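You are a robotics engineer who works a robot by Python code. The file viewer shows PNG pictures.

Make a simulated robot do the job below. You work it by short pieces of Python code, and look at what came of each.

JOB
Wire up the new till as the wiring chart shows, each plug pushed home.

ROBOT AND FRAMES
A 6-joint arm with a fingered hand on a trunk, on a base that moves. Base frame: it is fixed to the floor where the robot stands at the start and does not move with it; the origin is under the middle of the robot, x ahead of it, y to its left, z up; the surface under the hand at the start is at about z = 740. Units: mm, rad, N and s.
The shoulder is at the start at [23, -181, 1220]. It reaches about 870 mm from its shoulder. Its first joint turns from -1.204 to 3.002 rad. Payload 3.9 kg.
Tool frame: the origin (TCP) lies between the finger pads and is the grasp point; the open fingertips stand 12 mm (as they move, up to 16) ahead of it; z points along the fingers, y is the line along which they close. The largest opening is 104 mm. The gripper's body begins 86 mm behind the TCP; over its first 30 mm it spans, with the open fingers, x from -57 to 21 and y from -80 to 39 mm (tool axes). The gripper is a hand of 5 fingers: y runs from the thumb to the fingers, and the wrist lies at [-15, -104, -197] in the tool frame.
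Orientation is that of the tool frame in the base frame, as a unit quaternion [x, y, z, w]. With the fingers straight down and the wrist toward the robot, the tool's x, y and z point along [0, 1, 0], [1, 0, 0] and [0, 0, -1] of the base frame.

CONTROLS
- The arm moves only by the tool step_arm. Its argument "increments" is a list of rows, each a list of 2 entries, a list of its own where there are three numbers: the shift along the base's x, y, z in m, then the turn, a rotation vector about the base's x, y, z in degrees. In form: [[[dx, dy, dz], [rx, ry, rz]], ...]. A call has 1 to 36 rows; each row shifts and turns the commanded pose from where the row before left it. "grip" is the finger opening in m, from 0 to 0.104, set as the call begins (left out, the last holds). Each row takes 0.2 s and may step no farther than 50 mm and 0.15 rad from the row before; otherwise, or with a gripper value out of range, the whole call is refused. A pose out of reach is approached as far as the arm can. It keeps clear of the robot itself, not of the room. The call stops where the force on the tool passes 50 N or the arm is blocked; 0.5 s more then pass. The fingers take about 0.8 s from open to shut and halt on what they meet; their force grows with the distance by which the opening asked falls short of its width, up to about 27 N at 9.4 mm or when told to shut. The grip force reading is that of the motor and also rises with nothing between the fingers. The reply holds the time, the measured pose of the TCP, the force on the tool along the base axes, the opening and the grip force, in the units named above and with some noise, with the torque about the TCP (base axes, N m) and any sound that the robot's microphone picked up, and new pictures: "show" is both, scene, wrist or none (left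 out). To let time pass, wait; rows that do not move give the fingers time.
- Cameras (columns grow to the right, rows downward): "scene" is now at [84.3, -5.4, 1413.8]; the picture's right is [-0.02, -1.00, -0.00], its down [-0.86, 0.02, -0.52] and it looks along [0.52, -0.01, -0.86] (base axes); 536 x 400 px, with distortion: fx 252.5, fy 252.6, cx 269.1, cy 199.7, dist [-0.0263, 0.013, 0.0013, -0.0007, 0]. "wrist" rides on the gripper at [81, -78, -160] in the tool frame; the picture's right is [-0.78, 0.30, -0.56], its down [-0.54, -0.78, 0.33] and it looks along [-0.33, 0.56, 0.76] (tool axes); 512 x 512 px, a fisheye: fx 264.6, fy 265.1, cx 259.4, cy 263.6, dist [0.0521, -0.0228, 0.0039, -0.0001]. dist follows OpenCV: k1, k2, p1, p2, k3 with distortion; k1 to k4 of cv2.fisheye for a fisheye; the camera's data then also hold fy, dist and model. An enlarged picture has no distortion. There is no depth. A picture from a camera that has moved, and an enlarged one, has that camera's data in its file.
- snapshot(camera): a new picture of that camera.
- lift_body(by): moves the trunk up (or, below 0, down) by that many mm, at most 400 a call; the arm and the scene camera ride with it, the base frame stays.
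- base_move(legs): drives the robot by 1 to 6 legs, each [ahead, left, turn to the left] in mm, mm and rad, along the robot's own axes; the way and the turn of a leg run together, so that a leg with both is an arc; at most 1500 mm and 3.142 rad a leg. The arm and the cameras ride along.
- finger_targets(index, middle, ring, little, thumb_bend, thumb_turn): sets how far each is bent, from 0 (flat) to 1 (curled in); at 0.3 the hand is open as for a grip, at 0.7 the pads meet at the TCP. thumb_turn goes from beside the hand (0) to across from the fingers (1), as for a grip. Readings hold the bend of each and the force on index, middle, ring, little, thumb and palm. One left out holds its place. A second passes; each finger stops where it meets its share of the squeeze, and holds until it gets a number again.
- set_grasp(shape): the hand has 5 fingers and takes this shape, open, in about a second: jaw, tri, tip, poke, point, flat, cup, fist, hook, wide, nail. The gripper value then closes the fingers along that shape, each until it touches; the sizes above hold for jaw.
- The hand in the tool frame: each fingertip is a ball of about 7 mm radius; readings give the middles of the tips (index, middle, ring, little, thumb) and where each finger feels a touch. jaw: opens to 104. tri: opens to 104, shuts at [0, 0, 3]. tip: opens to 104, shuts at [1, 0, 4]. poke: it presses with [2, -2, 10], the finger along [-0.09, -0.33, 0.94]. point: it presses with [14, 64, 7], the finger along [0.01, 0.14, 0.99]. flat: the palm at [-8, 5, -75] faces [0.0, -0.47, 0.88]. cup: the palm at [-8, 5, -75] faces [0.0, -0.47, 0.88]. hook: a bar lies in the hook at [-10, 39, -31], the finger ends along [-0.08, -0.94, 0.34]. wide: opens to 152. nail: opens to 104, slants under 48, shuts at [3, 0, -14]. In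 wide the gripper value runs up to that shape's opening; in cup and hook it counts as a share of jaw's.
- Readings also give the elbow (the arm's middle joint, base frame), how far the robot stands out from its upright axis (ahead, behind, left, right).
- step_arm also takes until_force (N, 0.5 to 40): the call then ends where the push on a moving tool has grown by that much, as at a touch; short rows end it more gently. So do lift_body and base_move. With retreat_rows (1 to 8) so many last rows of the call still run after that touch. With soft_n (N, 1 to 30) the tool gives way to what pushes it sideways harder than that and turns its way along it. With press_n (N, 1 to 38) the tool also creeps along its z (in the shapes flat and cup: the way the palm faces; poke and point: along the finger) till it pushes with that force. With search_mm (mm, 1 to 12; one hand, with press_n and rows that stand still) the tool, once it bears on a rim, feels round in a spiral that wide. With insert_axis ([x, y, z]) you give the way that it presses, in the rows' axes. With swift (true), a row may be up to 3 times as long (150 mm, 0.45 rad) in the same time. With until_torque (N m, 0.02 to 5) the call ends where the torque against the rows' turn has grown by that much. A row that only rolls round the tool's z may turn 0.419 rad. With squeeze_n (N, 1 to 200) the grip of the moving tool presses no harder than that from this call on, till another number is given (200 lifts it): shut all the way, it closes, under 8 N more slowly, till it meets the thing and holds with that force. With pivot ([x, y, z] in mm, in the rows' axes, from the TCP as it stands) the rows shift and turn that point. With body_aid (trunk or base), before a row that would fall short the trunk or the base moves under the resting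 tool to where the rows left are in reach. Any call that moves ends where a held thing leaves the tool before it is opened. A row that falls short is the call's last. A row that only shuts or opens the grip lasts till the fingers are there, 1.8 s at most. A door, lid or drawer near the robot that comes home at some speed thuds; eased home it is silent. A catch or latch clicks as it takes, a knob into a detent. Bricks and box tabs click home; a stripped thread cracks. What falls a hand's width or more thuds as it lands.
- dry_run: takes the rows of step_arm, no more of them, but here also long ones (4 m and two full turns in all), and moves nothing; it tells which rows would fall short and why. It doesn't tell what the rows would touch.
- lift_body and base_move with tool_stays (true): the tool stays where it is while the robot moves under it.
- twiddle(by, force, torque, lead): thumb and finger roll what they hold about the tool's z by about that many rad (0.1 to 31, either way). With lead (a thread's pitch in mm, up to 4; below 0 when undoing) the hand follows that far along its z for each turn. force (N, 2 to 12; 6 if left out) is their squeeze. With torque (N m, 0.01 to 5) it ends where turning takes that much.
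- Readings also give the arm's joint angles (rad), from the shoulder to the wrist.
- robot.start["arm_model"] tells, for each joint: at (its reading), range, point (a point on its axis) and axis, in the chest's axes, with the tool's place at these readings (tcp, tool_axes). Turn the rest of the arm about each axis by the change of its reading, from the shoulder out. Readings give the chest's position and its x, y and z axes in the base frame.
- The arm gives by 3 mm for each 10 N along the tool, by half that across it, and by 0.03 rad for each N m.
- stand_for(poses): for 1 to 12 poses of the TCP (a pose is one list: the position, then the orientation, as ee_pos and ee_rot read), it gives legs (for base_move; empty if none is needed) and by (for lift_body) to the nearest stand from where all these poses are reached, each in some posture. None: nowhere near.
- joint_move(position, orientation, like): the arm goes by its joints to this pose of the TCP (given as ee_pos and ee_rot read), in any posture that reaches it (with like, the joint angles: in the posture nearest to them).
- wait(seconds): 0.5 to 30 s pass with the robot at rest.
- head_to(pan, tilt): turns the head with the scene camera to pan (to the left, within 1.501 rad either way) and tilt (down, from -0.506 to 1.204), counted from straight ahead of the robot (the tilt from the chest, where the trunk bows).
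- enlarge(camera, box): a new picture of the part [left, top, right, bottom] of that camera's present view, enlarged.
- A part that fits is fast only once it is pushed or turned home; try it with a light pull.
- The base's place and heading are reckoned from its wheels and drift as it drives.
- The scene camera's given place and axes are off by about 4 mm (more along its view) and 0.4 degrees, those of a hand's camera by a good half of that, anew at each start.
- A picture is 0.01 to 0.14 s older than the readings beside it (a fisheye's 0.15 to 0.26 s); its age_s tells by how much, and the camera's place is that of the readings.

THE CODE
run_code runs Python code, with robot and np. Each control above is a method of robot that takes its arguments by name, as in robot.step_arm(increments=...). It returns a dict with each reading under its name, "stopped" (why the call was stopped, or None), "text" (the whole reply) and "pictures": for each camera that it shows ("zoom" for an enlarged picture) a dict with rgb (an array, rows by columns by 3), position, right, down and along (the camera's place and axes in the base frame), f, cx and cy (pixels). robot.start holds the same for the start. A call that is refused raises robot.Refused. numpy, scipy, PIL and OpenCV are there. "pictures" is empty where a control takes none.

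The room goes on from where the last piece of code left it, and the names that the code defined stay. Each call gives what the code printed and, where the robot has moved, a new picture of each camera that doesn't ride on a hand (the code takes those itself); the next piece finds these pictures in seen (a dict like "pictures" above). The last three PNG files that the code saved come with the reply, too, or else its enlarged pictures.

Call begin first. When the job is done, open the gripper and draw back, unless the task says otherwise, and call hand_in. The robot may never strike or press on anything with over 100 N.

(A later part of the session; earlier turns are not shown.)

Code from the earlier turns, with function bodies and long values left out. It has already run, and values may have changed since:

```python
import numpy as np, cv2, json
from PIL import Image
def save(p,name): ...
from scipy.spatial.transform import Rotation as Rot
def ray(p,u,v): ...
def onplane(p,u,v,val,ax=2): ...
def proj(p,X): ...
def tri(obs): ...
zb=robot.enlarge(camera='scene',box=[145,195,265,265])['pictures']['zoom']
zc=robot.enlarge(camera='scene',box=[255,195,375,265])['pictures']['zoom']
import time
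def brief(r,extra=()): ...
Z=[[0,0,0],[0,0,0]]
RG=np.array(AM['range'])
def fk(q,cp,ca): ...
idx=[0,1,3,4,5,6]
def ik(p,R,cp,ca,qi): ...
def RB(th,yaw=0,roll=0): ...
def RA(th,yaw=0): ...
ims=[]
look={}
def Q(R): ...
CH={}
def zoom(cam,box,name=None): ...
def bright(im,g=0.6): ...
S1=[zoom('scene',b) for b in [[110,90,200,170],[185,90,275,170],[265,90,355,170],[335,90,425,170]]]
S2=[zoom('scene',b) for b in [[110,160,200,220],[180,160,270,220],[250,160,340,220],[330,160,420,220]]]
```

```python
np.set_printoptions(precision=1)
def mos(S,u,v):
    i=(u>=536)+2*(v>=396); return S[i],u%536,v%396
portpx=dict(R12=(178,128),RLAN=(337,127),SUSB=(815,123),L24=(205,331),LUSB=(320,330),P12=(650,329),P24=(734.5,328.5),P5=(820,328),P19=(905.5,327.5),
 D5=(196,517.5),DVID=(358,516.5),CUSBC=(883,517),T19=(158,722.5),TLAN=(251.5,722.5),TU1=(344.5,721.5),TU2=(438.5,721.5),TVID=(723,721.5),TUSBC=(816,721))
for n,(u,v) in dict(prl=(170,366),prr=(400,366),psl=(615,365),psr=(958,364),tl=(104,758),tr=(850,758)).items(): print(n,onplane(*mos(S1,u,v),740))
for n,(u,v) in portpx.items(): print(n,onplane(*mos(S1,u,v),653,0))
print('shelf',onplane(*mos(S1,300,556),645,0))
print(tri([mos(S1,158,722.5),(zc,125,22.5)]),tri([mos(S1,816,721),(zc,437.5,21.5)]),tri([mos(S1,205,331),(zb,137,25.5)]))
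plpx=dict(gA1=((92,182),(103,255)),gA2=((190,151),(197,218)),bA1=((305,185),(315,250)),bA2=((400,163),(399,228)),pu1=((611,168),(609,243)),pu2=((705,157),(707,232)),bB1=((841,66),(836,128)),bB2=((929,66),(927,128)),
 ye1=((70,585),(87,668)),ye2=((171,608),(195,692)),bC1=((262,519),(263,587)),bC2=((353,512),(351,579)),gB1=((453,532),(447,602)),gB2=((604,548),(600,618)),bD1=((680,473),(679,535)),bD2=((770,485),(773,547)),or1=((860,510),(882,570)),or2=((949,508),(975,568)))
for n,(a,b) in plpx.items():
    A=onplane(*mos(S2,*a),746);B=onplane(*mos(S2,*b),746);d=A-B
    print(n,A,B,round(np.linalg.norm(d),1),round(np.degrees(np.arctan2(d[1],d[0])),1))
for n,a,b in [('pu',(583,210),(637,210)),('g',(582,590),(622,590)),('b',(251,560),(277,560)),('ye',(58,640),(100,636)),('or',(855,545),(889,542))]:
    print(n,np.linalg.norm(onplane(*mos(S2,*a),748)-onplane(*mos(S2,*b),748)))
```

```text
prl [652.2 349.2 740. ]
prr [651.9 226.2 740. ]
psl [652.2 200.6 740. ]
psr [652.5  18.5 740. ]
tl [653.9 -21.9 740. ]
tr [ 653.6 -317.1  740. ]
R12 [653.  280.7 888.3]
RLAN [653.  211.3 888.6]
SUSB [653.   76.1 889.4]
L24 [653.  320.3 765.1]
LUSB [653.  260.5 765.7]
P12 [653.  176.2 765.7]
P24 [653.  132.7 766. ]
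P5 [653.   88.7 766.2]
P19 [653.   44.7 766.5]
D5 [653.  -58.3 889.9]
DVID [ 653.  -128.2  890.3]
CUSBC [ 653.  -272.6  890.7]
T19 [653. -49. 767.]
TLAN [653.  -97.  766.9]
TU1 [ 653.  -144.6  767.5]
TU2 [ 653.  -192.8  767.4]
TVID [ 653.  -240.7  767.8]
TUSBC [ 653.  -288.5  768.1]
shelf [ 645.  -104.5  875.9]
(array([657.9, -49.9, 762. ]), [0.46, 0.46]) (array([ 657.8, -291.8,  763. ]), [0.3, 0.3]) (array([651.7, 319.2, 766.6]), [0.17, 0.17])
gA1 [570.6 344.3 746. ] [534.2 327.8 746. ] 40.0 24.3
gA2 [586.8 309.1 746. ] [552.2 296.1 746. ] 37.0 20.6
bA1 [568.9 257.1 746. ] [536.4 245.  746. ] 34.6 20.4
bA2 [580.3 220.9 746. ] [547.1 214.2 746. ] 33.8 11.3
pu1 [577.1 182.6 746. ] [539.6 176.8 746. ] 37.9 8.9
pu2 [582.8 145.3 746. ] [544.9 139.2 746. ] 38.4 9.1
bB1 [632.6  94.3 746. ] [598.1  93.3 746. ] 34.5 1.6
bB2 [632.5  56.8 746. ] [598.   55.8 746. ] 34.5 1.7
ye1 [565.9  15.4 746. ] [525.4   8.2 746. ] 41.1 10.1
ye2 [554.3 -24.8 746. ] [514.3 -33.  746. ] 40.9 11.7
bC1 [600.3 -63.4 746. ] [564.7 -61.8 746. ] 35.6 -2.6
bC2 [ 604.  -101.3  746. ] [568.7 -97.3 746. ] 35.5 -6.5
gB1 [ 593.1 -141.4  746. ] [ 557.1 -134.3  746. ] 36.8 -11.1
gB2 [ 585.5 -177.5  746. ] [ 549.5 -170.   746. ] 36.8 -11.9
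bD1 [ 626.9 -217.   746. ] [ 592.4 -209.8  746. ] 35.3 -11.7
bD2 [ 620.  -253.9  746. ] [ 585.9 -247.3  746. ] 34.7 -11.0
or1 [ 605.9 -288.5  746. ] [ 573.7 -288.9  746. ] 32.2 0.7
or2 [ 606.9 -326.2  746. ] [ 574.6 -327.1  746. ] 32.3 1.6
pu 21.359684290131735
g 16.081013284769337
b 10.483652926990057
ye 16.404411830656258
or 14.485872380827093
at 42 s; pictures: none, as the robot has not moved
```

```python
np.set_printoptions(precision=2)
def stand(k,bx,by,yaw):
    cp,ca=CH[k]; Rz=Rot.from_euler('z',yaw).as_matrix()
    return Rz@cp+np.array([bx,by,0]), (Rz@np.array(ca).T).T
tests=[((550,335,746),22),((640,320,766),0),((640,281,889),0),((640,100,766),0),((520,-30,746),11),((640,-100,889),0),((605,-215,746),-12),((640,-290,766),0),((640,-273,889),0),((590,-327,746),0)]
for k,bx,by,yaw in [(1,0,0,0),(1,0,70,0),(1,0,70,0.25),(1,-40,70,0.4),(0,0,70,0.3)]:
    cp,ca=stand(k,bx,by,yaw); print(k,bx,by,yaw)
    for P,yw in tests:
        o=[]
        for qi in ([0.5,-0.2,0,1.2,0.45,-1.0,-1.9],[0.5,0,0,1,-2.3,.9,1.]):
            q,e=ik(np.array(P),RB(45,yw),cp,ca,qi); o.append(f"{q[idx]} e={e:.0f} el={fk(q,cp,ca)[2][3].round()}")
        print('  ',P,' | '.join(o))
```

```text
1 0 0 0
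   (550, 335, 746) [ 1.5  -0.4   0.03  1.34 -1.19 -2.58] e=155 el=[375. -50. 958.] | [ 1.08 -0.4   0.64 -2.27  1.28  0.84] e=122 el=[321. -50. 842.]
   (640, 320, 766) [ 1.58 -0.4   0.03  1.31 -0.9  -2.37] e=150 el=[379. -50. 979.] | [ 1.3  -0.4   0.42 -2.4   0.96  1.17] e=111 el=[356. -50. 900.]
   (640, 281, 889) [ 1.88 -0.4   0.03  1.06 -1.12 -1.89] e=144 el=[ 379.  -50. 1071.] | [ 1.38 -0.4   0.78 -2.56  1.27  1.51] e=95 el=[365. -50. 922.]
   (640, 100, 766) [ 0.84 -0.4   1.58  0.47 -1.51 -1.69] e=62 el=[271. -50. 789.] | [ 0.74 -0.36  1.57 -2.83  1.33  1.39] e=0 el=[248. -63. 765.]
   (520, -30, 746) [ 0.46 -0.4   2.23  0.42 -1.86 -1.82] e=0 el=[168. -50. 733.] | [ 0.47  0.09  1.98 -2.28  1.52  1.38] e=0 el=[ 176. -210.  710.]
   (640, -100, 889) [ 0.98 -0.09  1.96  0.58 -1.85 -1.4 ] e=0 el=[ 318. -148.  799.] | [ 1.    0.23  1.68 -2.27  1.6   1.63] e=0 el=[ 317. -254.  808.]
   (605, -215, 746) [ 0.53  0.27  2.06  0.72 -1.4  -1.35] e=0 el=[ 193. -267.  727.] | [ 0.55  0.56  1.73 -2.09  1.14  1.6 ] e=0 el=[ 188. -354.  766.]
   (640, -290, 766) [ 0.7   0.59  1.77  1.21 -1.37 -1.59] e=0 el=[ 223. -362.  790.] | [ 0.74  0.65  1.34 -1.76  1.28  1.16] e=0 el=[ 227. -380.  808.]
   (640, -273, 889) [ 0.94  0.58  1.86  1.22 -1.59 -1.36] e=0 el=[ 275. -361.  830.] | [ 0.98  0.67  1.44 -1.82  1.49  1.41] e=0 el=[ 272. -383.  850.]
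   (590, -327, 746) [ 0.48  0.85  1.87  1.44 -1.15 -1.61] e=0 el=[ 154. -428.  819.] | [ 0.53  0.83  1.43 -1.54  1.17  1.1 ] e=0 el=[ 167. -423.  819.]
1 0 70 0
   (550, 335, 746) [ 0.96 -0.4   1.13  0.96 -1.55 -2.06] e=137 el=[297.  20. 813.] | [ 0.83 -0.4   1.14 -2.43  1.42  0.98] e=81 el=[268.  20. 787.]
   (640, 320, 766) [ 1.64 -0.4   0.03  1.04 -0.95 -2.1 ] e=125 el=[ 382.   20. 1000.] | [ 1.02 -0.4   0.97 -2.62  1.14  1.32] e=73 el=[310.  20. 827.]
   (640, 281, 889) [ 1.3  -0.4   1.16  0.7  -1.56 -1.5 ] e=124 el=[356.  20. 900.] | [ 1.16 -0.4   1.23 -2.71  1.44  1.56] e=57 el=[335.  20. 861.]
   (640, 100, 766) [ 0.77 -0.4   1.75  0.34 -1.56 -1.68] e=24 el=[253.  20. 775.] | [ 0.74 -0.16  1.63 -2.64  1.39  1.42] e=0 el=[256. -55. 751.]
   (520, -30, 746) [ 0.43  0.03  2.28  0.81 -1.72 -1.58] e=0 el=[ 166. -119.  705.] | [ 0.46  0.38  1.94 -2.02  1.39  1.4 ] e=0 el=[ 168. -231.  730.]
   (640, -100, 889) [ 0.96  0.2   1.97  0.87 -1.77 -1.32] e=0 el=[ 310. -175.  798.] | [ 0.99  0.43  1.61 -2.07  1.55  1.57] e=0 el=[ 301. -246.  822.]
   (605, -215, 746) [ 0.49  0.58  2.    0.98 -1.22 -1.32] e=0 el=[ 171. -290.  763.] | [ 0.53  0.73  1.61 -1.85  1.06  1.47] e=0 el=[ 172. -331.  797.]
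   (640, -290, 766) [ 0.73  0.74  1.61  1.4  -1.33 -1.73] e=0 el=[ 215. -333.  822.] | [ 0.78  0.75  1.16 -1.63  1.32  0.99] e=0 el=[ 225. -334.  831.]
   (640, -273, 889) [ 0.95  0.76  1.71  1.4  -1.52 -1.49] e=0 el=[ 253. -337.  860.] | [ 1.    0.78  1.27 -1.7   1.5   1.25] e=0 el=[ 259. -341.  872.]
   (590, -327, 746) [ 0.5   0.99  1.68  1.66 -1.14 -1.8 ] e=0 el=[ 150. -385.  856.] | [ 0.56  0.9   1.23 -1.41  1.23  0.91] e=0 el=[ 168. -369.  840.]
1 0 70 0.25
   (550, 335, 746) [ 0.75 -0.4   1.66  0.6  -1.59 -1.8 ] e=70 el=[251.  83. 771.] | [ 0.63 -0.4   1.64 -2.78  1.39  1.24] e=1 el=[222.  75. 753.]
   (640, 320, 766) [ 0.92 -0.4   1.44  0.31 -1.34 -1.52] e=67 el=[292.  93. 805.] | [ 0.81 -0.3   1.46 -2.86  1.17  1.56] e=18 el=[280.  59. 773.]
   (640, 281, 889) [ 1.1  -0.4   1.62  0.25 -1.65 -1.35] e=55 el=[327. 102. 846.] | [ 1.02 -0.25  1.62 -2.86  1.51  1.72] e=14 el=[335.  54. 814.]
   (640, 100, 766) [ 0.65 -0.15  2.    0.32 -1.54 -1.46] e=0 el=[256.   3. 736.] | [ 0.66  0.26  1.79 -2.43  1.3   1.7 ] e=0 el=[ 289. -128.  744.]
   (520, -30, 746) [ 0.02  0.94  2.43  1.03 -0.89 -1.1 ] e=0 el=[ 171. -347.  829.] | [ 0.08  1.08  2.04 -1.65  0.73  1.58] e=0 el=[ 194. -367.  868.]
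   (640, -100, 889) [ 0.62  1.02  2.15  1.27 -1.2  -1.  ] e=0 el=[ 276. -334.  873.] | [ 0.68  1.04  1.73 -1.67  1.17  1.72] e=0 el=[ 284. -336.  885.]
   (605, -215, 746) [-0.22  1.47  2.03  0.75 -0.3  -0.46] e=31 el=[ 211. -400.  981.] | [-0.18  1.47  1.67 -0.98  0.31  1.25] e=22 el=[ 213. -400.  983.]
   (640, -290, 766) [-0.15  1.77  1.5   2.86 -0.62 -2.4 ] e=7 el=[ 251. -386. 1073.] | [-0.09  1.44  1.34 -0.56  0.76  0.65] e=3 el=[ 213. -399.  974.]
   (640, -273, 889) [ 0.26  1.74  1.61  2.39 -0.85 -1.83] e=22 el=[ 228. -393. 1080.] | [ 0.31  1.48  1.33 -0.89  1.04  1.08] e=16 el=[ 231. -396.  996.]
   (590, -327, 746) [-0.16  1.68  1.33  2.86 -0.87 -2.5 ] e=35 el=[ 241. -393. 1046.] | [-0.19  1.43  1.2  -0.39  0.95  0.46] e=32 el=[ 207. -400.  972.]
1 -40 70 0.4
   (550, 335, 746) [ 0.73 -0.4   1.74  0.3  -1.5  -1.7 ] e=13 el=[204. 119. 769.] | [ 0.72 -0.12  1.59 -2.6   1.33  1.4 ] e=0 el=[247.  40. 746.]
   (640, 320, 766) [ 0.89 -0.4   1.48 -0.04 -1.21 -1.37] e=3 el=[239. 134. 798.] | [ 0.89 -0.1   1.44 -2.86  1.16  1.73] e=2 el=[290.  50. 777.]
   (640, 281, 889) [ 1.07 -0.37  1.65 -0.02 -1.55 -1.31] e=0 el=[280. 140. 835.] | [ 1.07 -0.01  1.59 -2.81  1.48  1.84] e=0 el=[340.  41. 821.]
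   (640, 100, 766) [ 0.64  0.2   1.98  0.51 -1.41 -1.25] e=0 el=[262. -66. 735.] | [ 0.65  0.53  1.7  -2.27  1.16  1.79] e=0 el=[ 293. -165.  774.]
   (520, -30, 746) [-0.27  1.4   2.31  0.66 -0.39 -0.53] e=26 el=[ 226. -366.  963.] | [-0.22  1.49  1.94 -1.19  0.29  1.38] e=20 el=[ 242. -363.  987.]
   (640, -100, 889) [ 0.32  1.58  2.    1.61 -0.7  -1.01] e=15 el=[ 257. -358. 1031.] | [ 0.3   1.5   1.62 -1.19  0.75  1.56] e=6 el=[ 258. -357. 1004.]
   (605, -215, 746) [-0.16  1.5   1.85  1.11 -0.37 -0.69] e=68 el=[ 246. -362.  992.] | [-0.16  1.46  1.42 -0.76  0.47  1.08] e=55 el=[ 240. -363.  979.]
   (640, -290, 766) [-0.14  1.69  1.2   2.86 -0.85 -2.43] e=25 el=[ 268. -351. 1051.] | [-0.12  1.44  1.06 -0.41  0.93  0.55] e=22 el=[ 240. -362.  975.]
   (640, -273, 889) [ 0.27  1.71  1.28  2.45 -1.07 -1.95] e=40 el=[ 255. -355. 1072.] | [ 0.34  1.49  1.02 -0.85  1.22  0.97] e=35 el=[ 259. -356. 1000.]
   (590, -327, 746) [-0.14  1.61  1.02  2.86 -1.09 -2.53] e=46 el=[ 259. -357. 1025.] | [-0.28  1.43  0.93 -0.21  1.12  0.34] e=43 el=[ 231. -366.  971.]
0 0 70 0.3
   (550, 335, 746) [ 0.56 -0.4   1.43  0.46 -1.26 -1.93] e=33 el=[203.  79. 863.] | [ 0.51 -0.26  1.32 -2.62  1.08  1.13] e=0 el=[209.  35. 842.]
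   (640, 320, 766) [ 0.73 -0.4   1.19  0.17 -0.95 -1.54] e=29 el=[245.  91. 893.] | [ 0.69 -0.24  1.15 -2.86  0.85  1.54] e=2 el=[259.  41. 870.]
   (640, 281, 889) [ 0.81 -0.4   1.5   0.13 -1.34 -1.45] e=28 el=[262.  97. 910.] | [ 0.77 -0.18  1.47 -2.86  1.23  1.66] e=4 el=[285.  32. 884.]
   (640, 100, 766) [ 0.44 -0.05  1.76  0.41 -1.2  -1.52] e=0 el=[214. -37. 822.] | [ 0.45  0.25  1.51 -2.37  1.01  1.5 ] e=0 el=[ 244. -131.  833.]
   (520, -30, 746) [-0.08  0.61  2.17  0.99 -0.95 -1.46] e=0 el=[ 125. -280.  856.] | [-0.05  0.76  1.78 -1.71  0.78  1.25] e=0 el=[ 151. -312.  886.]
   (640, -100, 889) [ 0.32  0.89  2.02  1.14 -1.06 -1.17] e=0 el=[ 237. -315.  928.] | [ 0.37  0.96  1.6  -1.69  0.98  1.53] e=0 el=[ 247. -326.  949.]
   (605, -215, 746) [-0.19  1.07  1.87  1.1  -0.43 -1.14] e=0 el=[ 161. -374.  968.] | [-0.12  1.04  1.46 -1.27  0.47  1.13] e=0 el=[ 168. -366.  957.]
   (640, -290, 766) [ 0.07  1.19  1.44  1.98 -0.77 -2.05] e=0 el=[ 208. -377. 1003.] | [ 0.16  1.02  1.03 -1.06  0.95  0.66] e=0 el=[ 211. -349.  955.]
   (640, -273, 889) [-0.23  1.79  1.52  2.79 -0.58 -2.28] e=6 el=[ 241. -384. 1183.] | [-0.15  1.45  1.34 -0.63  0.75  0.77] e=1 el=[ 209. -399. 1080.]
   (590, -327, 746) [-0.25  1.41  1.39  2.58 -0.66 -2.48] e=0 el=[ 200. -400. 1067.] | [-0.17  1.14  1.12 -0.68  0.84  0.43] e=0 el=[ 172. -381.  986.]
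at 42 s; pictures: none, as the robot has not moved
```

```python
CH[2]=(np.array(robot.start['chest position']),robot.start['chest axes'])
CH[3]=((CH[2][0]+CH[0][0])/2-np.array([1.5,0,0]),Rot.from_euler('y',-0.088).as_matrix().T)
res=[]
t0=time.time()
for k in (2,3,0):
  for bx in (0,-30):
    for by in (40,75):
      for yaw in (0.2,0.3,0.4,0.5):
        cp,ca=stand(k,bx,by,yaw)
        for br,qi in enumerate(([0.5,-0.2,0,1.2,0.45,-1.0,-1.9],[0.5,0,0,1,-2.3,.9,1.])):
            ms=[];el=[]
            for P,yw in tests:
                q,e=ik(np.array(P),RB(45,yw),cp,ca,qi)
                ms.append(-e/100 if e>1 else min((q-RG[:,0])[idx].min(),(RG[:,1]-q)[idx].min(),abs(q[5]),q[3]-0.4)); el.append(fk(q,cp,ca)[2][3][2])
            res.append((min(ms),k,bx,by,yaw,br,round(min(el)),np.array(ms)))
res.sort(key=lambda x:-x[0])
for x in res[:14]: print(x)
print(time.time()-t0)
```

```text
(np.float64(0.11472010098972663), 2, -30, 75, 0.4, 0, 919, array([0.11, 0.12, 0.12, 0.52, 0.69, 0.76, 0.48, 0.51, 0.74, 0.48]))
(np.float64(0.09857220223981367), 3, -30, 75, 0.4, 1, 897, array([0.3 , 0.17, 0.1 , 0.65, 0.7 , 0.83, 0.5 , 0.27, 0.7 , 0.35]))
(np.float64(0.08191366962370727), 2, 0, 75, 0.4, 1, 923, array([0.28, 0.21, 0.08, 0.68, 0.66, 0.73, 0.47, 0.27, 0.75, 0.32]))
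(np.float64(0.07812146833572992), 3, -30, 75, 0.4, 0, 878, array([0.08, 0.09, 0.1 , 0.53, 0.56, 0.67, 0.41, 0.72, 0.39, 0.52]))
(np.float64(0.06424838452117271), 2, 0, 75, 0.4, 0, 907, array([0.06, 0.08, 0.07, 0.5 , 0.6 , 0.63, 0.38, 0.66, 0.18, 0.43]))
(np.float64(0.05969121196928917), 3, -30, 75, 0.3, 1, 897, array([0.2 , 0.18, 0.06, 0.59, 0.85, 0.96, 0.64, 0.17, 0.6 , 0.26]))
(np.float64(0.048841192663440225), 2, 0, 75, 0.3, 1, 923, array([0.19, 0.2 , 0.05, 0.59, 0.8 , 0.92, 0.6 , 0.17, 0.65, 0.23]))
(np.float64(0.03117484776986207), 3, -30, 40, 0.4, 0, 882, array([0.03, 0.06, 0.05, 0.44, 0.55, 0.64, 0.48, 0.79, 0.54, 0.57]))
(np.float64(0.029441109349888528), 3, -30, 40, 0.4, 1, 895, array([0.24, 0.14, 0.03, 0.56, 0.74, 0.88, 0.48, 0.42, 0.79, 0.51]))
(np.float64(0.02888285151955916), 3, -30, 75, 0.2, 1, 887, array([0.12, 0.06, 0.03, 0.5 , 0.85, 0.89, 0.68, 0.06, 0.52, 0.17]))
(np.float64(0.025342073677738775), 2, -30, 75, 0.3, 0, 916, array([0.03, 0.05, 0.03, 0.4 , 0.75, 0.83, 0.66, 0.43, 0.94, 0.5 ]))
(np.float64(0.019350531346478572), 0, -30, 75, 0.3, 1, 845, array([0.19, 0.04, 0.02, 0.53, 0.84, 0.95, 0.6 , 0.43, 0.72, 0.52]))
(np.float64(0.01901526558890121), 2, -30, 40, 0.4, 0, 919, array([0.07, 0.02, 0.07, 0.44, 0.68, 0.74, 0.52, 0.69, 0.68, 0.59]))
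(np.float64(0.014814866778530833), 2, 0, 40, 0.4, 0, 911, array([0.02, 0.04, 0.01, 0.41, 0.59, 0.61, 0.44, 0.74, 0.37, 0.53]))
60.94904160499573
at 42 s; pictures: none, as the robot has not moved
```

```python
print(onplane(look[1.1],275,216,740),onplane(look[1.1],262,180,740), onplane(seen['scene'],25,371,740))
r=robot.lift_body(by=180)
brief(r,['chest position','stands out','trunk travel left (down, up)'])
r=robot.base_move(legs=[[-30,0,0],[0,0,0.42]],until_force=15)
brief(r,['robot x, y, heading','chest position','stands out'])
r=robot.head_to(pan=0.9,tilt=1.0)
```

```text
[195.65 380.64 740.  ] [220.25 519.53 740.  ] [205.3  385.05 740.  ]
t=46.4 pos=[452.6, -244.4, 1099.0] rot=[0.708, 0.706, -0.014, -0.019] F=[-0.4, -1.2, 0.3] T=[-0.02, -0.02, 0.02] gap=95.2 gf=0.0 ff=[0.1, 0.0, 0.0, 0.0, 0.0, 0.0] stop=None
  chest position=[-15.8, -3.8, 1219.9]
  stands out=[518.0, 284.0, 284.0, 439.0]
  trunk travel left (down, up)=[-325.0, 132.0]
t=51.3 pos=[480.8, -40.9, 1098.7] rot=[0.544, 0.839, -0.018, -0.015] F=[-0.5, -0.2, 0.7] T=[0.02, -0.01, -0.01] gap=95.2 gf=0.1 ff=[0.0, 0.1, 0.0, 0.0, 0.0, 0.1] stop=None
  robot x, y, heading=[-31.7, -2.4, 0.422]
  chest position=[-44.4, -8.6, 1220.1]
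  stands out=[518.0, 320.0, 295.0, 438.0]
at 53 s; pictures: scene
```

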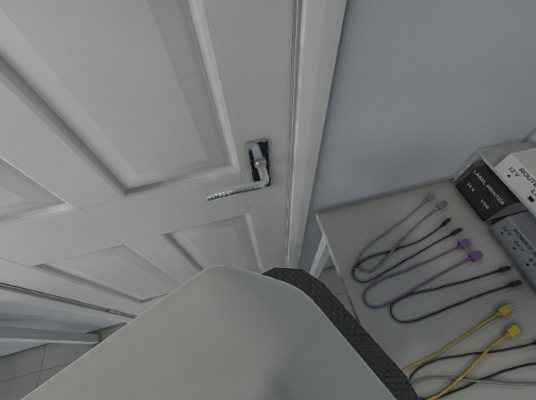

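```python
s=seen['scene']
print(tri([(look[1.1],153,221),(s,208,198)]))
print(tri([(look[1.1],194,157),(s,248,143)]))
print(tri([(look[1.1],275,216),(s,316,211)]))
print(onplane(s,316,211,740),onplane(s,452,178,740))
w=robot.snapshot(camera='wrist')['pictures']['wrist']; Image.fromarray(bright(w['rgb'])).save('a.png')
```

```text
(array([ -61.81,  333.44, 1028.79]), [1.73, 1.73])
(array([ 50.15, 593.86, 873.87]), [1.07, 1.07])
(array([180.97, 354.06, 807.41]), [5.07, 5.07])
[201.74 391.97 740.  ] [661.96 387.43 740.  ]
at 55 s; pictures: a.png
```

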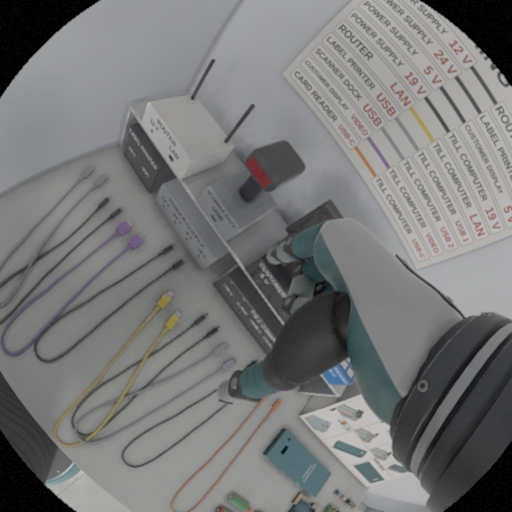

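```python
h=0.422
r=robot.base_move(legs=[[48*np.sin(h),48*np.cos(h),0]],until_force=15)
brief(r,['robot x, y, heading','chest position','stands out','joint angles'])
r=robot.head_to(pan=-0.42,tilt=0.85)
cp=np.array(r['chest position']);ca=r['chest axes']
qb0=[0.5,-0.2,0,1.2,0.45,-1.0,-1.9]
for P,yw in tests:
    q,e=ik(np.array(P),RB(45,yw),cp,ca,qb0); print(P,q[idx],round(e),fk(q,cp,ca)[2][3].round())
qn=np.array(r['joint angles'])
for P in [(470,0,950),(500,0,1000)]:
    q,e=ik(np.array(P),RB(45),cp,ca,qb0); print(P,q,e)
    for t in np.linspace(0,1,9):
        a,b,pts=fk(qn+(q-qn)*t,cp,ca); print('  ',a.round(),pts[3].round(),pts[5].round(),(a+b@[81,-78,-160]).round())
```

```text
t=59.2 pos=[482.2, 5.5, 1100.6] rot=[0.545, 0.838, -0.019, -0.014] F=[0.5, 0.1, -1.0] T=[-0.02, 0.01, 0.04] gap=95.2 gf=0.1 ff=[0.0, 0.0, 0.0, 0.0, 0.0, 0.0] stop=None
  robot x, y, heading=[-28.2, 47.1, 0.42]
  chest position=[-42.7, 37.0, 1220.0]
  stands out=[518.0, 325.0, 284.0, 437.0]
  joint angles=[-0.187, 2.573, 0.0, 2.368, 1.213, -0.396, 1.515]
(550, 335, 746) [ 0.58 -0.31  1.03  0.44 -0.84 -1.93] 0 [194.  57. 963.]
(640, 320, 766) [ 0.84 -0.29  0.57  0.08 -0.44 -1.38] 0 [ 251.   78. 1018.]
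(640, 281, 889) [ 0.71 -0.3   1.22  0.04 -0.96 -1.37] 0 [224.  69. 988.]
(640, 100, 766) [ 0.4   0.07  1.39  0.51 -0.87 -1.57] 0 [205. -73. 920.]
(520, -30, 746) [-0.1   0.49  1.84  1.02 -0.82 -1.69] 0 [ 116. -259.  926.]
(640, -100, 889) [ 0.17  0.79  1.79  1.07 -0.91 -1.32] 0 [ 214. -300.  991.]
(605, -215, 746) [-0.1   0.81  1.55  1.2  -0.47 -1.49] 0 [ 158. -332.  990.]
(640, -290, 766) [ 0.17  0.95  1.07  1.88 -0.85 -2.27] 0 [ 223. -335. 1033.]
(640, -273, 889) [-0.11  1.34  1.47  2.1  -0.62 -1.97] 0 [ 212. -397. 1140.]
(590, -327, 746) [-0.05  1.05  1.09  2.18 -0.8  -2.46] 0 [ 195. -367. 1053.]
(470, 0, 950) [-0.06  0.48  0.    2.48  0.56 -1.28 -0.96] 3.272772921234218e-13
   [ 482.    8. 1101.] [ 224. -235. 1483.] [ 401.  -45. 1303.] [ 385.   53. 1265.]
   [ 486.  -17. 1086.] [ 235. -302. 1430.] [ 404.  -78. 1285.] [ 372.   14. 1242.]
   [ 490.  -35. 1066.] [ 239. -354. 1362.] [ 404. -105. 1260.] [ 359.  -22. 1211.]
   [ 493.  -46. 1044.] [ 235. -388. 1283.] [ 400. -124. 1232.] [ 348.  -50. 1175.]
   [ 494.  -50. 1021.] [ 224. -401. 1199.] [ 393. -135. 1202.] [ 337.  -72. 1137.]
   [ 493.  -47. 1000.] [ 206. -393. 1116.] [ 383. -138. 1172.] [ 328.  -84. 1098.]
   [489. -37. 980.] [ 183. -363. 1039.] [ 370. -133. 1144.] [ 319.  -89. 1062.]
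   [481. -22. 963.] [ 156. -314.  973.] [ 356. -122. 1119.] [ 310.  -86. 1031.]
   [470.  -0. 950.] [ 126. -250.  924.] [ 341. -104. 1100.] [ 300.  -78. 1006.]
(500, 0, 1000) [ 0.12  0.59  0.    2.45  0.68 -1.37 -0.86] 1.5246437054619575e-13
   [ 482.    8. 1101.] [ 224. -235. 1483.] [ 401.  -45. 1303.] [ 385.   53. 1265.]
   [ 490.  -19. 1096.] [ 230. -301. 1435.] [ 404.  -78. 1294.] [ 374.   15. 1250.]
   [ 498.  -39. 1085.] [ 233. -352. 1373.] [ 404. -105. 1278.] [ 365.  -20. 1227.]
   [ 504.  -53. 1071.] [ 231. -386. 1300.] [ 402. -124. 1257.] [ 356.  -48. 1199.]
   [ 508.  -59. 1055.] [ 227. -400. 1221.] [ 398. -136. 1234.] [ 349.  -69. 1167.]
   [ 511.  -57. 1038.] [ 220. -393. 1141.] [ 393. -139. 1210.] [ 343.  -83. 1135.]
   [ 510.  -46. 1022.] [ 211. -366. 1066.] [ 387. -134. 1186.] [ 338.  -88. 1104.]
   [ 507.  -27. 1009.] [ 200. -320. 1000.] [ 380. -122. 1166.] [ 334.  -86. 1077.]
   [ 500.   -0. 1000.] [ 186. -259.  948.] [ 371. -104. 1150.] [ 330.  -78. 1056.]
at 61 s; pictures: scene
```

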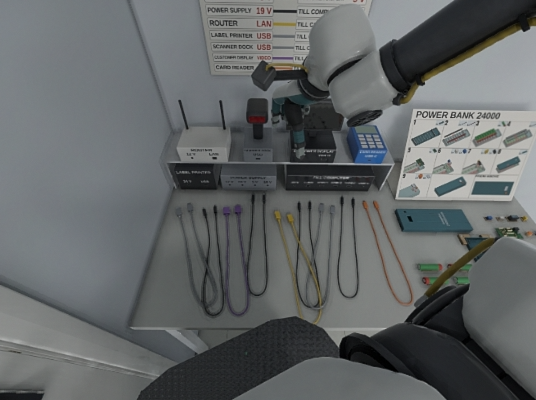

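```python
P=[520,-30,930]
q,e=ik(np.array(P),RB(45),cp,ca,qb0); print(q,e)
r=robot.joint_move(position=P,orientation=Q(RB(45)),like=[float(x) for x in q])
brief(r,['joint angles','elbow','chest position'])
r=robot.step_arm(increments=[Z]*2,grip=0.03,show='wrist')
Image.fromarray(bright(r['pictures']['wrist']['rgb'])).save('a.png')
```

```text
[-0.07  0.72  0.    2.3   0.7  -1.03 -0.92] 1.9408689937751805e-13
t=68.0 pos=[520.6, -30.5, 929.4] rot=[0.0, 0.924, 0.002, 0.383] F=[-0.2, 0.2, 0.5] T=[-0.02, 0.02, 0.02] gap=95.5 gf=0.0 ff=[0.1, 0.0, 0.0, 0.0, 0.0, 0.1] stop=None
  joint angles=[-0.059, 0.705, 0.0, 2.306, 0.696, -1.047, -0.923]
  elbow=[155.2, -304.2, 964.8]
  chest position=[-44.3, 35.6, 1220.9]
at 70 s; pictures: scene, a.png
```

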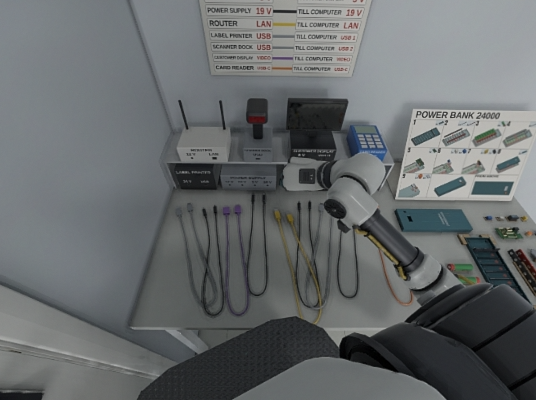

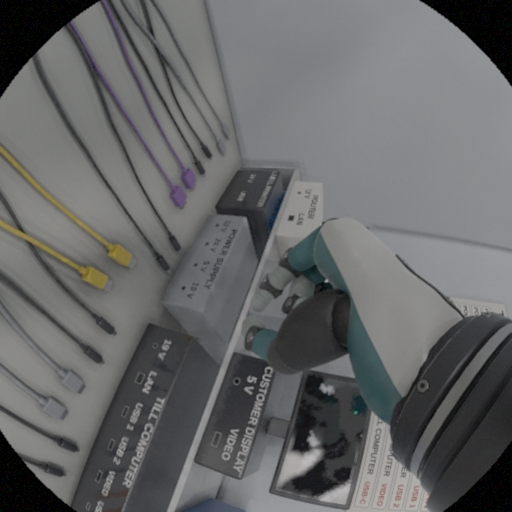

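```python
ST={'r':r}
def step(rows,**k):
    r=robot.step_arm(increments=[[[float(a) for a in x[0]],[float(a) for a in x[1]]] for x in rows],**k); ST['r']=r; return r
def pose(r=None):
    r=r or ST['r']; return np.array(r['ee_pos'],float),Rot.from_quat(r['ee_rot']).as_matrix()
def rows_to(p,R,p0,R0,v=25,w=5):
    d=np.array(p,float)-p0; rv=np.degrees(Rot.from_matrix(R@R0.T).as_rotvec()) if R is not None else np.zeros(3)
    n=int(max(1,np.ceil(np.linalg.norm(d)/v),np.ceil(np.linalg.norm(rv)/w)))
    return [[d/n/1000,rv/n]]*n
def goto(p,R=None,v=25,w=5,fix=1,tol=0.6,**k):
    p0,R0=pose()
    if R is None: R=R0
    rows=rows_to(p,R,p0,R0,v,w)
    while rows:
        r=step(rows[:35]+([Z] if len(rows)<=35 else []),**k); rows=rows[35:]
        if r['stopped']: print('STOP',r['stopped']); return r
    for i in range(fix):
        p0,R0=pose()
        e=np.linalg.norm(p0-p); a=np.degrees(Rot.from_matrix(R@R0.T).magnitude())
        if e<tol and a<0.5: break
        if e>15: print('far off',e,a); break
        r=step(rows_to(p,R,p0,R0,v,w)+[Z],**k)
    return r
def virt(p,X,f,size=(500,400),up=(0,0,1)):
    o=np.array(p['position'],float); a=np.array(X,float)-o; a/=np.linalg.norm(a)
    rt=np.cross(a,up); rt/=np.linalg.norm(rt); dn=np.cross(a,rt)
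    v=dict(position=o,right=rt,down=dn,along=a,f=f,cx=size[0]/2,cy=size[1]/2)
    uu,vv=np.meshgrid(np.arange(size[0]),np.arange(size[1]))
    D=a+((uu-v['cx'])/f)[...,None]*rt+((vv-v['cy'])/f)[...,None]*dn
    uv=proj(p,o+100*D.reshape(-1,3)).reshape(size[1],size[0],2).astype(np.float32)
    v['rgb']=cv2.remap(p['rgb'],uv[...,0],uv[...,1],cv2.INTER_CUBIC)
    return v
def wsnap():
    return robot.snapshot(camera='wrist')['pictures']['wrist']
def wzoom(X,s=86,w=None):
    w=w or wsnap(); u,v=proj(w,X)
    u=np.clip(u,s/2,512-s/2);v=np.clip(v,s/2,512-s/2)
    return zoom('wrist',[u-s/2,v-s/2,u+s/2,v+s/2])
def show(ims,name='a.png',g=0.6,cols=3):
    ims=[bright(i['rgb'] if isinstance(i,dict) else i,g) for i in ims]
    H=max(i.shape[0] for i in ims);W=max(i.shape[1] for i in ims)
    cols=min(cols,len(ims)); rows=-(-len(ims)//cols); M=np.zeros((H*rows,W*cols,3),np.uint8)
    for k,i in enumerate(ims): M[k//cols*H:k//cols*H+i.shape[0],k%cols*W:k%cols*W+i.shape[1]]=i
    Image.fromarray(M).save(name)
PORT={n:onplane(*mos(S1,u,v),653,0) for n,(u,v) in portpx.items()}
r=goto([570,-100,810],RB(45)); brief(r,['joint angles'])
w=wsnap()
z1=wzoom(PORT['TU1'],86,w); print({k:v for k,v in z1.items() if k!='rgb'},z1['rgb'].shape)
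z2=wzoom(pose()[0],120,w)
show([virt(w,[650,-100,790],330,(512,512)),z1,virt(z2,pose()[0],1100,(512,512))])
for i in range(5):
    r=robot.wait(seconds=0.5); print(r['ee_pos'],r['ee_rot'],wsnap()['position'])
```

```text
t=71.5 pos=[570.1, -99.9, 809.6] rot=[-0.002, 0.924, -0.001, 0.383] F=[0.1, 0.0, -0.1] T=[-0.02, -0.02, -0.01] gap=30.5 gf=0.1 ff=[0.0, 0.0, 0.0, 0.1, 0.1, 0.0] stop=None
  joint angles=[-0.113, 0.744, 0.0, 1.904, 0.958, -0.709, -1.302]
{'position': array([ 399.3, -177.4,  870.1]), 'right': array([0.16, 0.3 , 0.94]), 'down': array([ 0.61, -0.78,  0.14]), 'along': array([ 0.77,  0.56, -0.3 ]), 'f': 1226.3, 'cx': 510.3, 'cy': -347.6, 'age_s': 0.236} (512, 512, 3)
[569.7, -99.9, 810.1] [-0.001, 0.924, -0.001, 0.383] [ 398.3 -177.7  870.2]
[569.6, -99.9, 810.1] [-0.001, 0.925, -0.002, 0.381] [ 398.3 -177.7  870.3]
[569.6, -99.8, 810.1] [-0.001, 0.925, -0.002, 0.381] [ 398.3 -177.7  870.3]
[569.6, -99.8, 810.1] [-0.001, 0.925, -0.002, 0.381] [ 398.3 -177.7  870.3]
[569.6, -99.8, 810.1] [-0.001, 0.925, -0.002, 0.381] [ 398.3 -177.7  870.3]
at 74 s; pictures: scene, a.png
```

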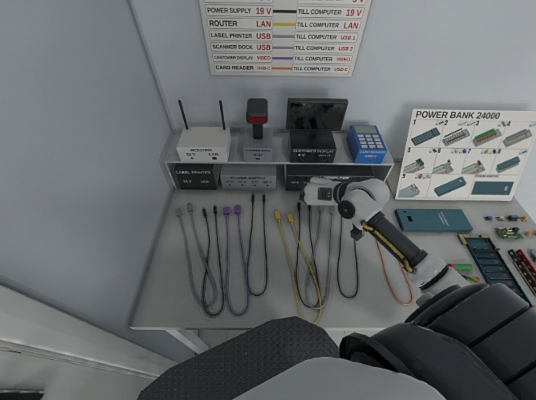

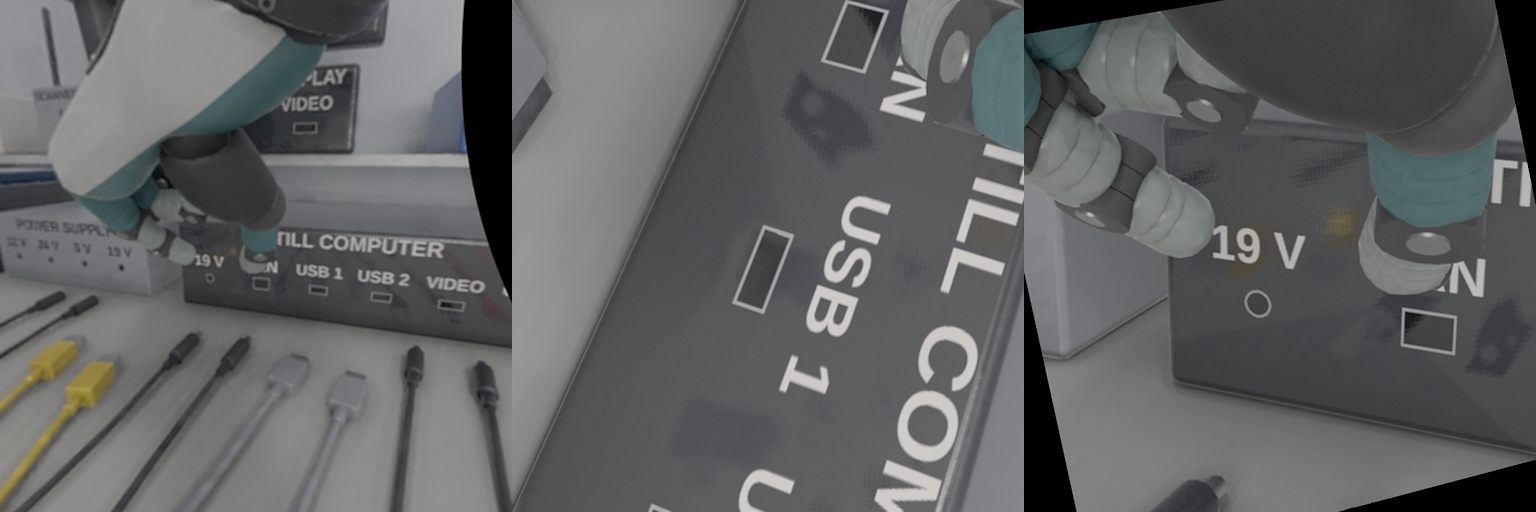

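```python
def ortho(p,C,e1,e2,half=(16,12),s=10):
    n1,n2=int(2*half[0]*s)+1,int(2*half[1]*s)+1
    a,b=np.meshgrid((np.arange(n1)-(n1-1)/2)/s,(np.arange(n2)-(n2-1)/2)/s)
    X=np.array(C,float)+a[...,None]*np.array(e1,float)+b[...,None]*np.array(e2,float)
    uv=proj(p,X.reshape(-1,3)).reshape(n2,n1,2).astype(np.float32)
    return cv2.remap(p['rgb'],uv[...,0],uv[...,1],cv2.INTER_CUBIC)
OBS=[]
def collect(names,tag=None):
    robot.wait(seconds=0.6); w=wsnap(); out=[]
    for n in names:
        u,v=proj(w,PORT[n])
        d=np.linalg.norm(PORT[n]-w['position'])
        if np.hypot(u-259,v-263)>245 or d>430: continue
        z=wzoom(PORT[n],64,w); OBS.append(dict(n=n,z=z,tag=tag,w=w)); out.append(z)
    return out
lower=['L24','LUSB','P12','P24','P5','P19','T19','TLAN','TU1','TU2','TVID','TUSBC']; upper=['R12','RLAN','SUSB','D5','DVID','CUSBC']
allp=lower+upper
views=[([570,-100,810],RB(45)),([570,-190,820],RB(45)),([570,-260,850],RB(45,-10)),([560,-200,940],RB(45)),([560,-100,930],RB(30,-20)),([560,-60,830],RB(35,20)),([560,0,850],RB(45,0,25)),([560,20,830],RB(45,0,-20))]
for i,(P,R) in enumerate(views):
    r=goto(P,R,fix=0); brief(r); collect(allp,i)
print(len(OBS))
show([cv2.putText(ortho(o['z'],PORT[o['n']],[0,-1,0],[0,0,-1],s=4).copy(),f"{k}:{o['n']}",(2,12),0,0.4,(255,255,0)) for k,o in enumerate(OBS)],cols=10)
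```

```text
t=74.5 pos=[569.6, -99.8, 810.1] rot=[-0.001, 0.925, -0.002, 0.381] F=[0.6, -0.5, 0.3] T=[-0.02, -0.01, -0.01] gap=30.5 gf=0.0 ff=[0.0, 0.1, 0.0, 0.0, 0.0, 0.0] stop=None
t=76.4 pos=[569.4, -191.1, 819.6] rot=[0.001, 0.923, 0.003, 0.385] F=[-0.1, 0.4, 0.2] T=[0.0, 0.01, -0.01] gap=30.5 gf=0.1 ff=[0.0, 0.0, 0.1, 0.0, 0.0, 0.0] stop=None
t=79.2 pos=[571.3, -236.8, 839.1] rot=[0.053, 0.922, -0.024, 0.382] F=[0.4, 0.4, -0.2] T=[-0.03, 0.02, -0.04] gap=30.5 gf=0.0 ff=[0.1, 0.0, 0.0, 0.0, 0.1, 0.1] stop=None
t=81.3 pos=[567.4, -223.8, 872.4] rot=[0.04, 0.924, -0.016, 0.38] F=[0.0, 0.2, -0.9] T=[0.01, -0.01, -0.02] gap=30.5 gf=0.0 ff=[0.0, 0.0, 0.0, 0.0, 0.1, 0.1] stop=None
t=84.0 pos=[560.0, -100.1, 931.7] rot=[0.166, 0.951, -0.044, 0.258] F=[0.7, -0.2, 0.4] T=[0.0, 0.01, 0.02] gap=30.5 gf=0.0 ff=[0.0, 0.1, 0.1, 0.0, 0.0, 0.0] stop=None
t=87.4 pos=[560.6, -59.3, 829.9] rot=[-0.163, 0.94, 0.052, 0.296] F=[0.4, 0.0, 0.6] T=[0.03, 0.0, -0.02] gap=30.5 gf=0.1 ff=[0.0, 0.0, 0.0, 0.0, 0.2, 0.0] stop=None
t=90.5 pos=[558.6, -1.1, 850.9] rot=[0.081, 0.902, 0.2, 0.374] F=[-1.0, -0.3, -0.3] T=[0.0, 0.0, 0.04] gap=30.5 gf=0.1 ff=[0.0, 0.0, 0.0, 0.0, 0.0, 0.1] stop=None
t=93.5 pos=[560.7, 20.2, 830.0] rot=[-0.065, 0.911, -0.162, 0.374] F=[1.0, -0.8, -0.5] T=[-0.01, -0.01, -0.05] gap=30.5 gf=0.0 ff=[0.1, 0.1, 0.0, 0.1, 0.0, 0.0] stop=None
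83
at 94 s; pictures: scene, a.png
```

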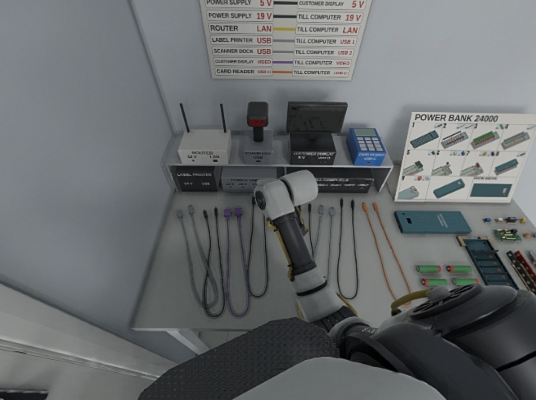

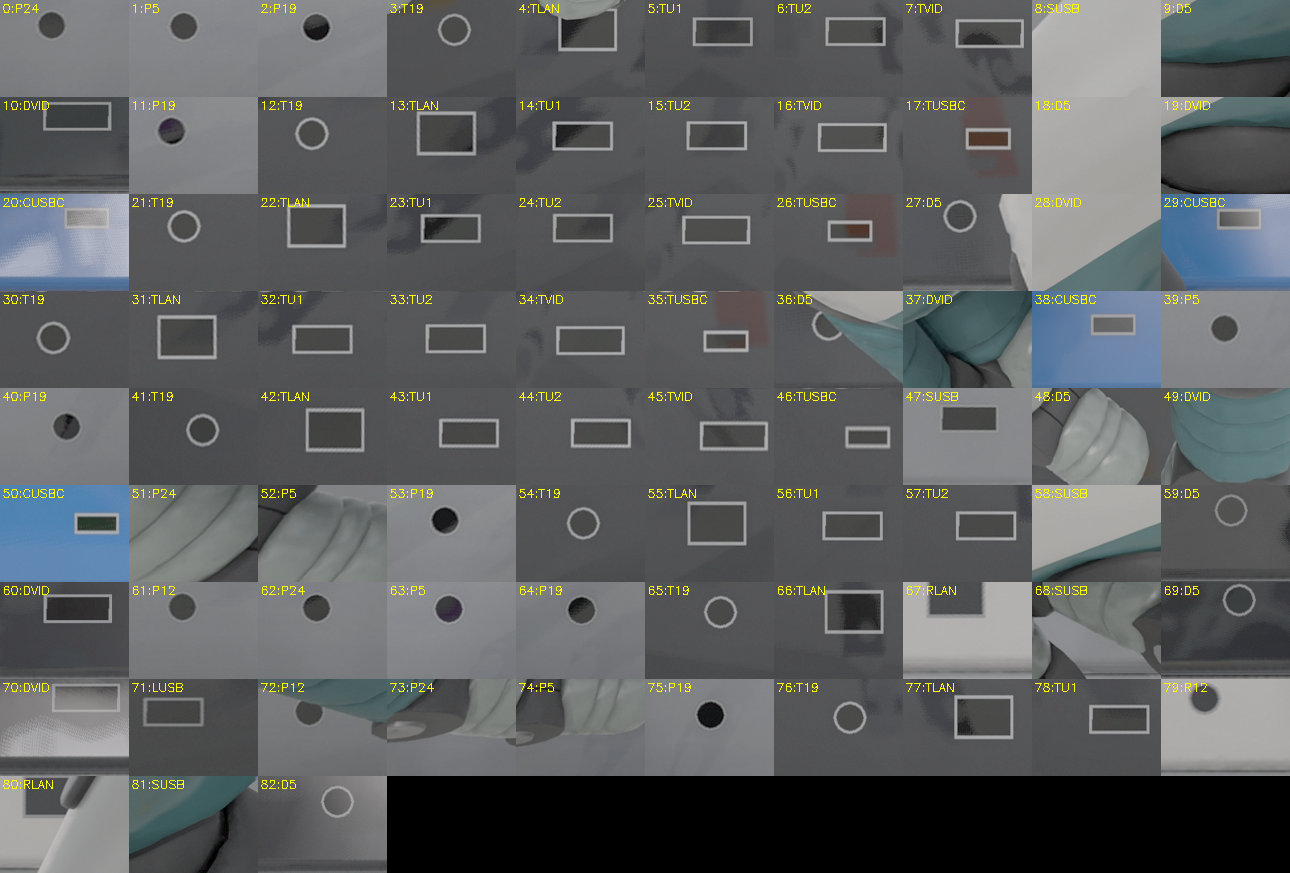

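```python
KIND={n:('bar' if n[1:] in('24','12','5','19') else 'lan' if 'LAN' in n else 'vid' if 'VID' in n else 'usbc' if 'USBC' in n else 'usb') for n in allp}
HS=dict(bar=(3.3,3.3),lan=(6.5,4.7),vid=(7.8,2.9),usbc=(4.8,1.95),usb=(6.7,2.9))
def detect(p,n,C=None,half=(20,16),s=10):
    C=PORT[n] if C is None else C
    im=ortho(p,C,[0,-1,0],[0,0,-1],half,s); g=np.log(cv2.GaussianBlur(im.astype(np.float32).mean(2),(0,0),1.0)+10)
    k=KIND[n];a,b=HS[k]
    uu,vv=np.meshgrid(np.arange(-100,101)/s,np.arange(-70,71)/s)
    d=np.hypot(uu,vv)-a if k=='bar' else np.maximum(np.abs(uu)-a,np.abs(vv)-b)
    ker=(d*np.exp(-(d/0.4)**2/2)).astype(np.float32)
    parts=[]
    for m in ([uu>np.abs(vv),-uu>np.abs(vv),vv>np.abs(uu),-vv>np.abs(uu)] if k=='bar' else [uu-a>np.abs(vv)-b,-uu-a>np.abs(vv)-b,vv-b>np.abs(uu)-a,-vv-b>np.abs(uu)-a]):
        kp=np.clip(ker*m,0,None);kn=np.clip(-ker*m,0,None)
        parts.append(cv2.filter2D(g,-1,(kp/kp.sum()-kn/kn.sum()).astype(np.float32)))
    parts=np.array(parts); sc=np.prod(np.clip(parts,1e-4,None),0)**0.25
    j,i=np.unravel_index(sc.argmax(),sc.shape)
    j0,j1,i0,i1=max(j-4,0),j+5,max(i-4,0),i+5
    wv=np.clip(sc[j0:j1,i0:i1]-0.8*sc.max(),0,None); jj,ii=np.mgrid[j0:j0+wv.shape[0],i0:i0+wv.shape[1]]
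    i=(wv*ii).sum()/wv.sum(); j=(wv*jj).sum()/wv.sum()
    X=np.array(C,float)+np.array([0,-(i/s-half[0]),-(j/s-half[1])])
    return proj(p,X),X,float(sc.max())
views=[([560,100,830],RB(45)),([560,180,820],RB(45)),([560,260,830],RB(45,10)),([560,250,930],RB(45,10)),([550,160,930],RB(30,0)),([550,100,900],RB(30,20)),([540,200,1000],RB(30,15))]
for i,(P,R) in enumerate(views):
    r=goto(P,R,fix=0); print(r['ee_pos'],r['joint angles'],r['stopped']); collect(allp,10+i)
for o in OBS:
    o['uv'],o['X'],o['sc']=detect(o['z'],o['n'])
show([cv2.putText(ortho(o['z'],o['X'],[0,-1,0],[0,0,-1],half=(10,8),s=4).copy(),f"{k}:{o['sc']:.2f}",(2,10),0,0.35,(255,255,0)) for k,o in enumerate(OBS)],cols=16)
```

```text
[559.7, 101.4, 829.9] [0.206, -0.038, 0.0, 1.855, 0.328, -1.108, -1.449] None
[559.2, 149.5, 822.6] [0.264, -0.166, 0.0, 1.756, 0.229, -1.084, -1.491] None
[559.3, 149.1, 822.8] [0.264, -0.164, 0.0, 1.756, 0.23, -1.084, -1.491] None
[558.0, 149.3, 824.4] [0.264, -0.169, 0.0, 1.759, 0.225, -1.089, -1.489] None
[560.7, 149.7, 827.7] [0.272, -0.168, 0.0, 1.763, 0.23, -1.103, -1.48] None
[548.8, 100.4, 900.9] [0.463, 0.178, 0.0, 1.862, 0.782, -1.651, -1.382] None
[541.2, 199.1, 999.6] [0.716, -0.182, 0.0, 1.815, 0.401, -1.845, -1.288] None
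at 106 s; pictures: scene, a.png
```

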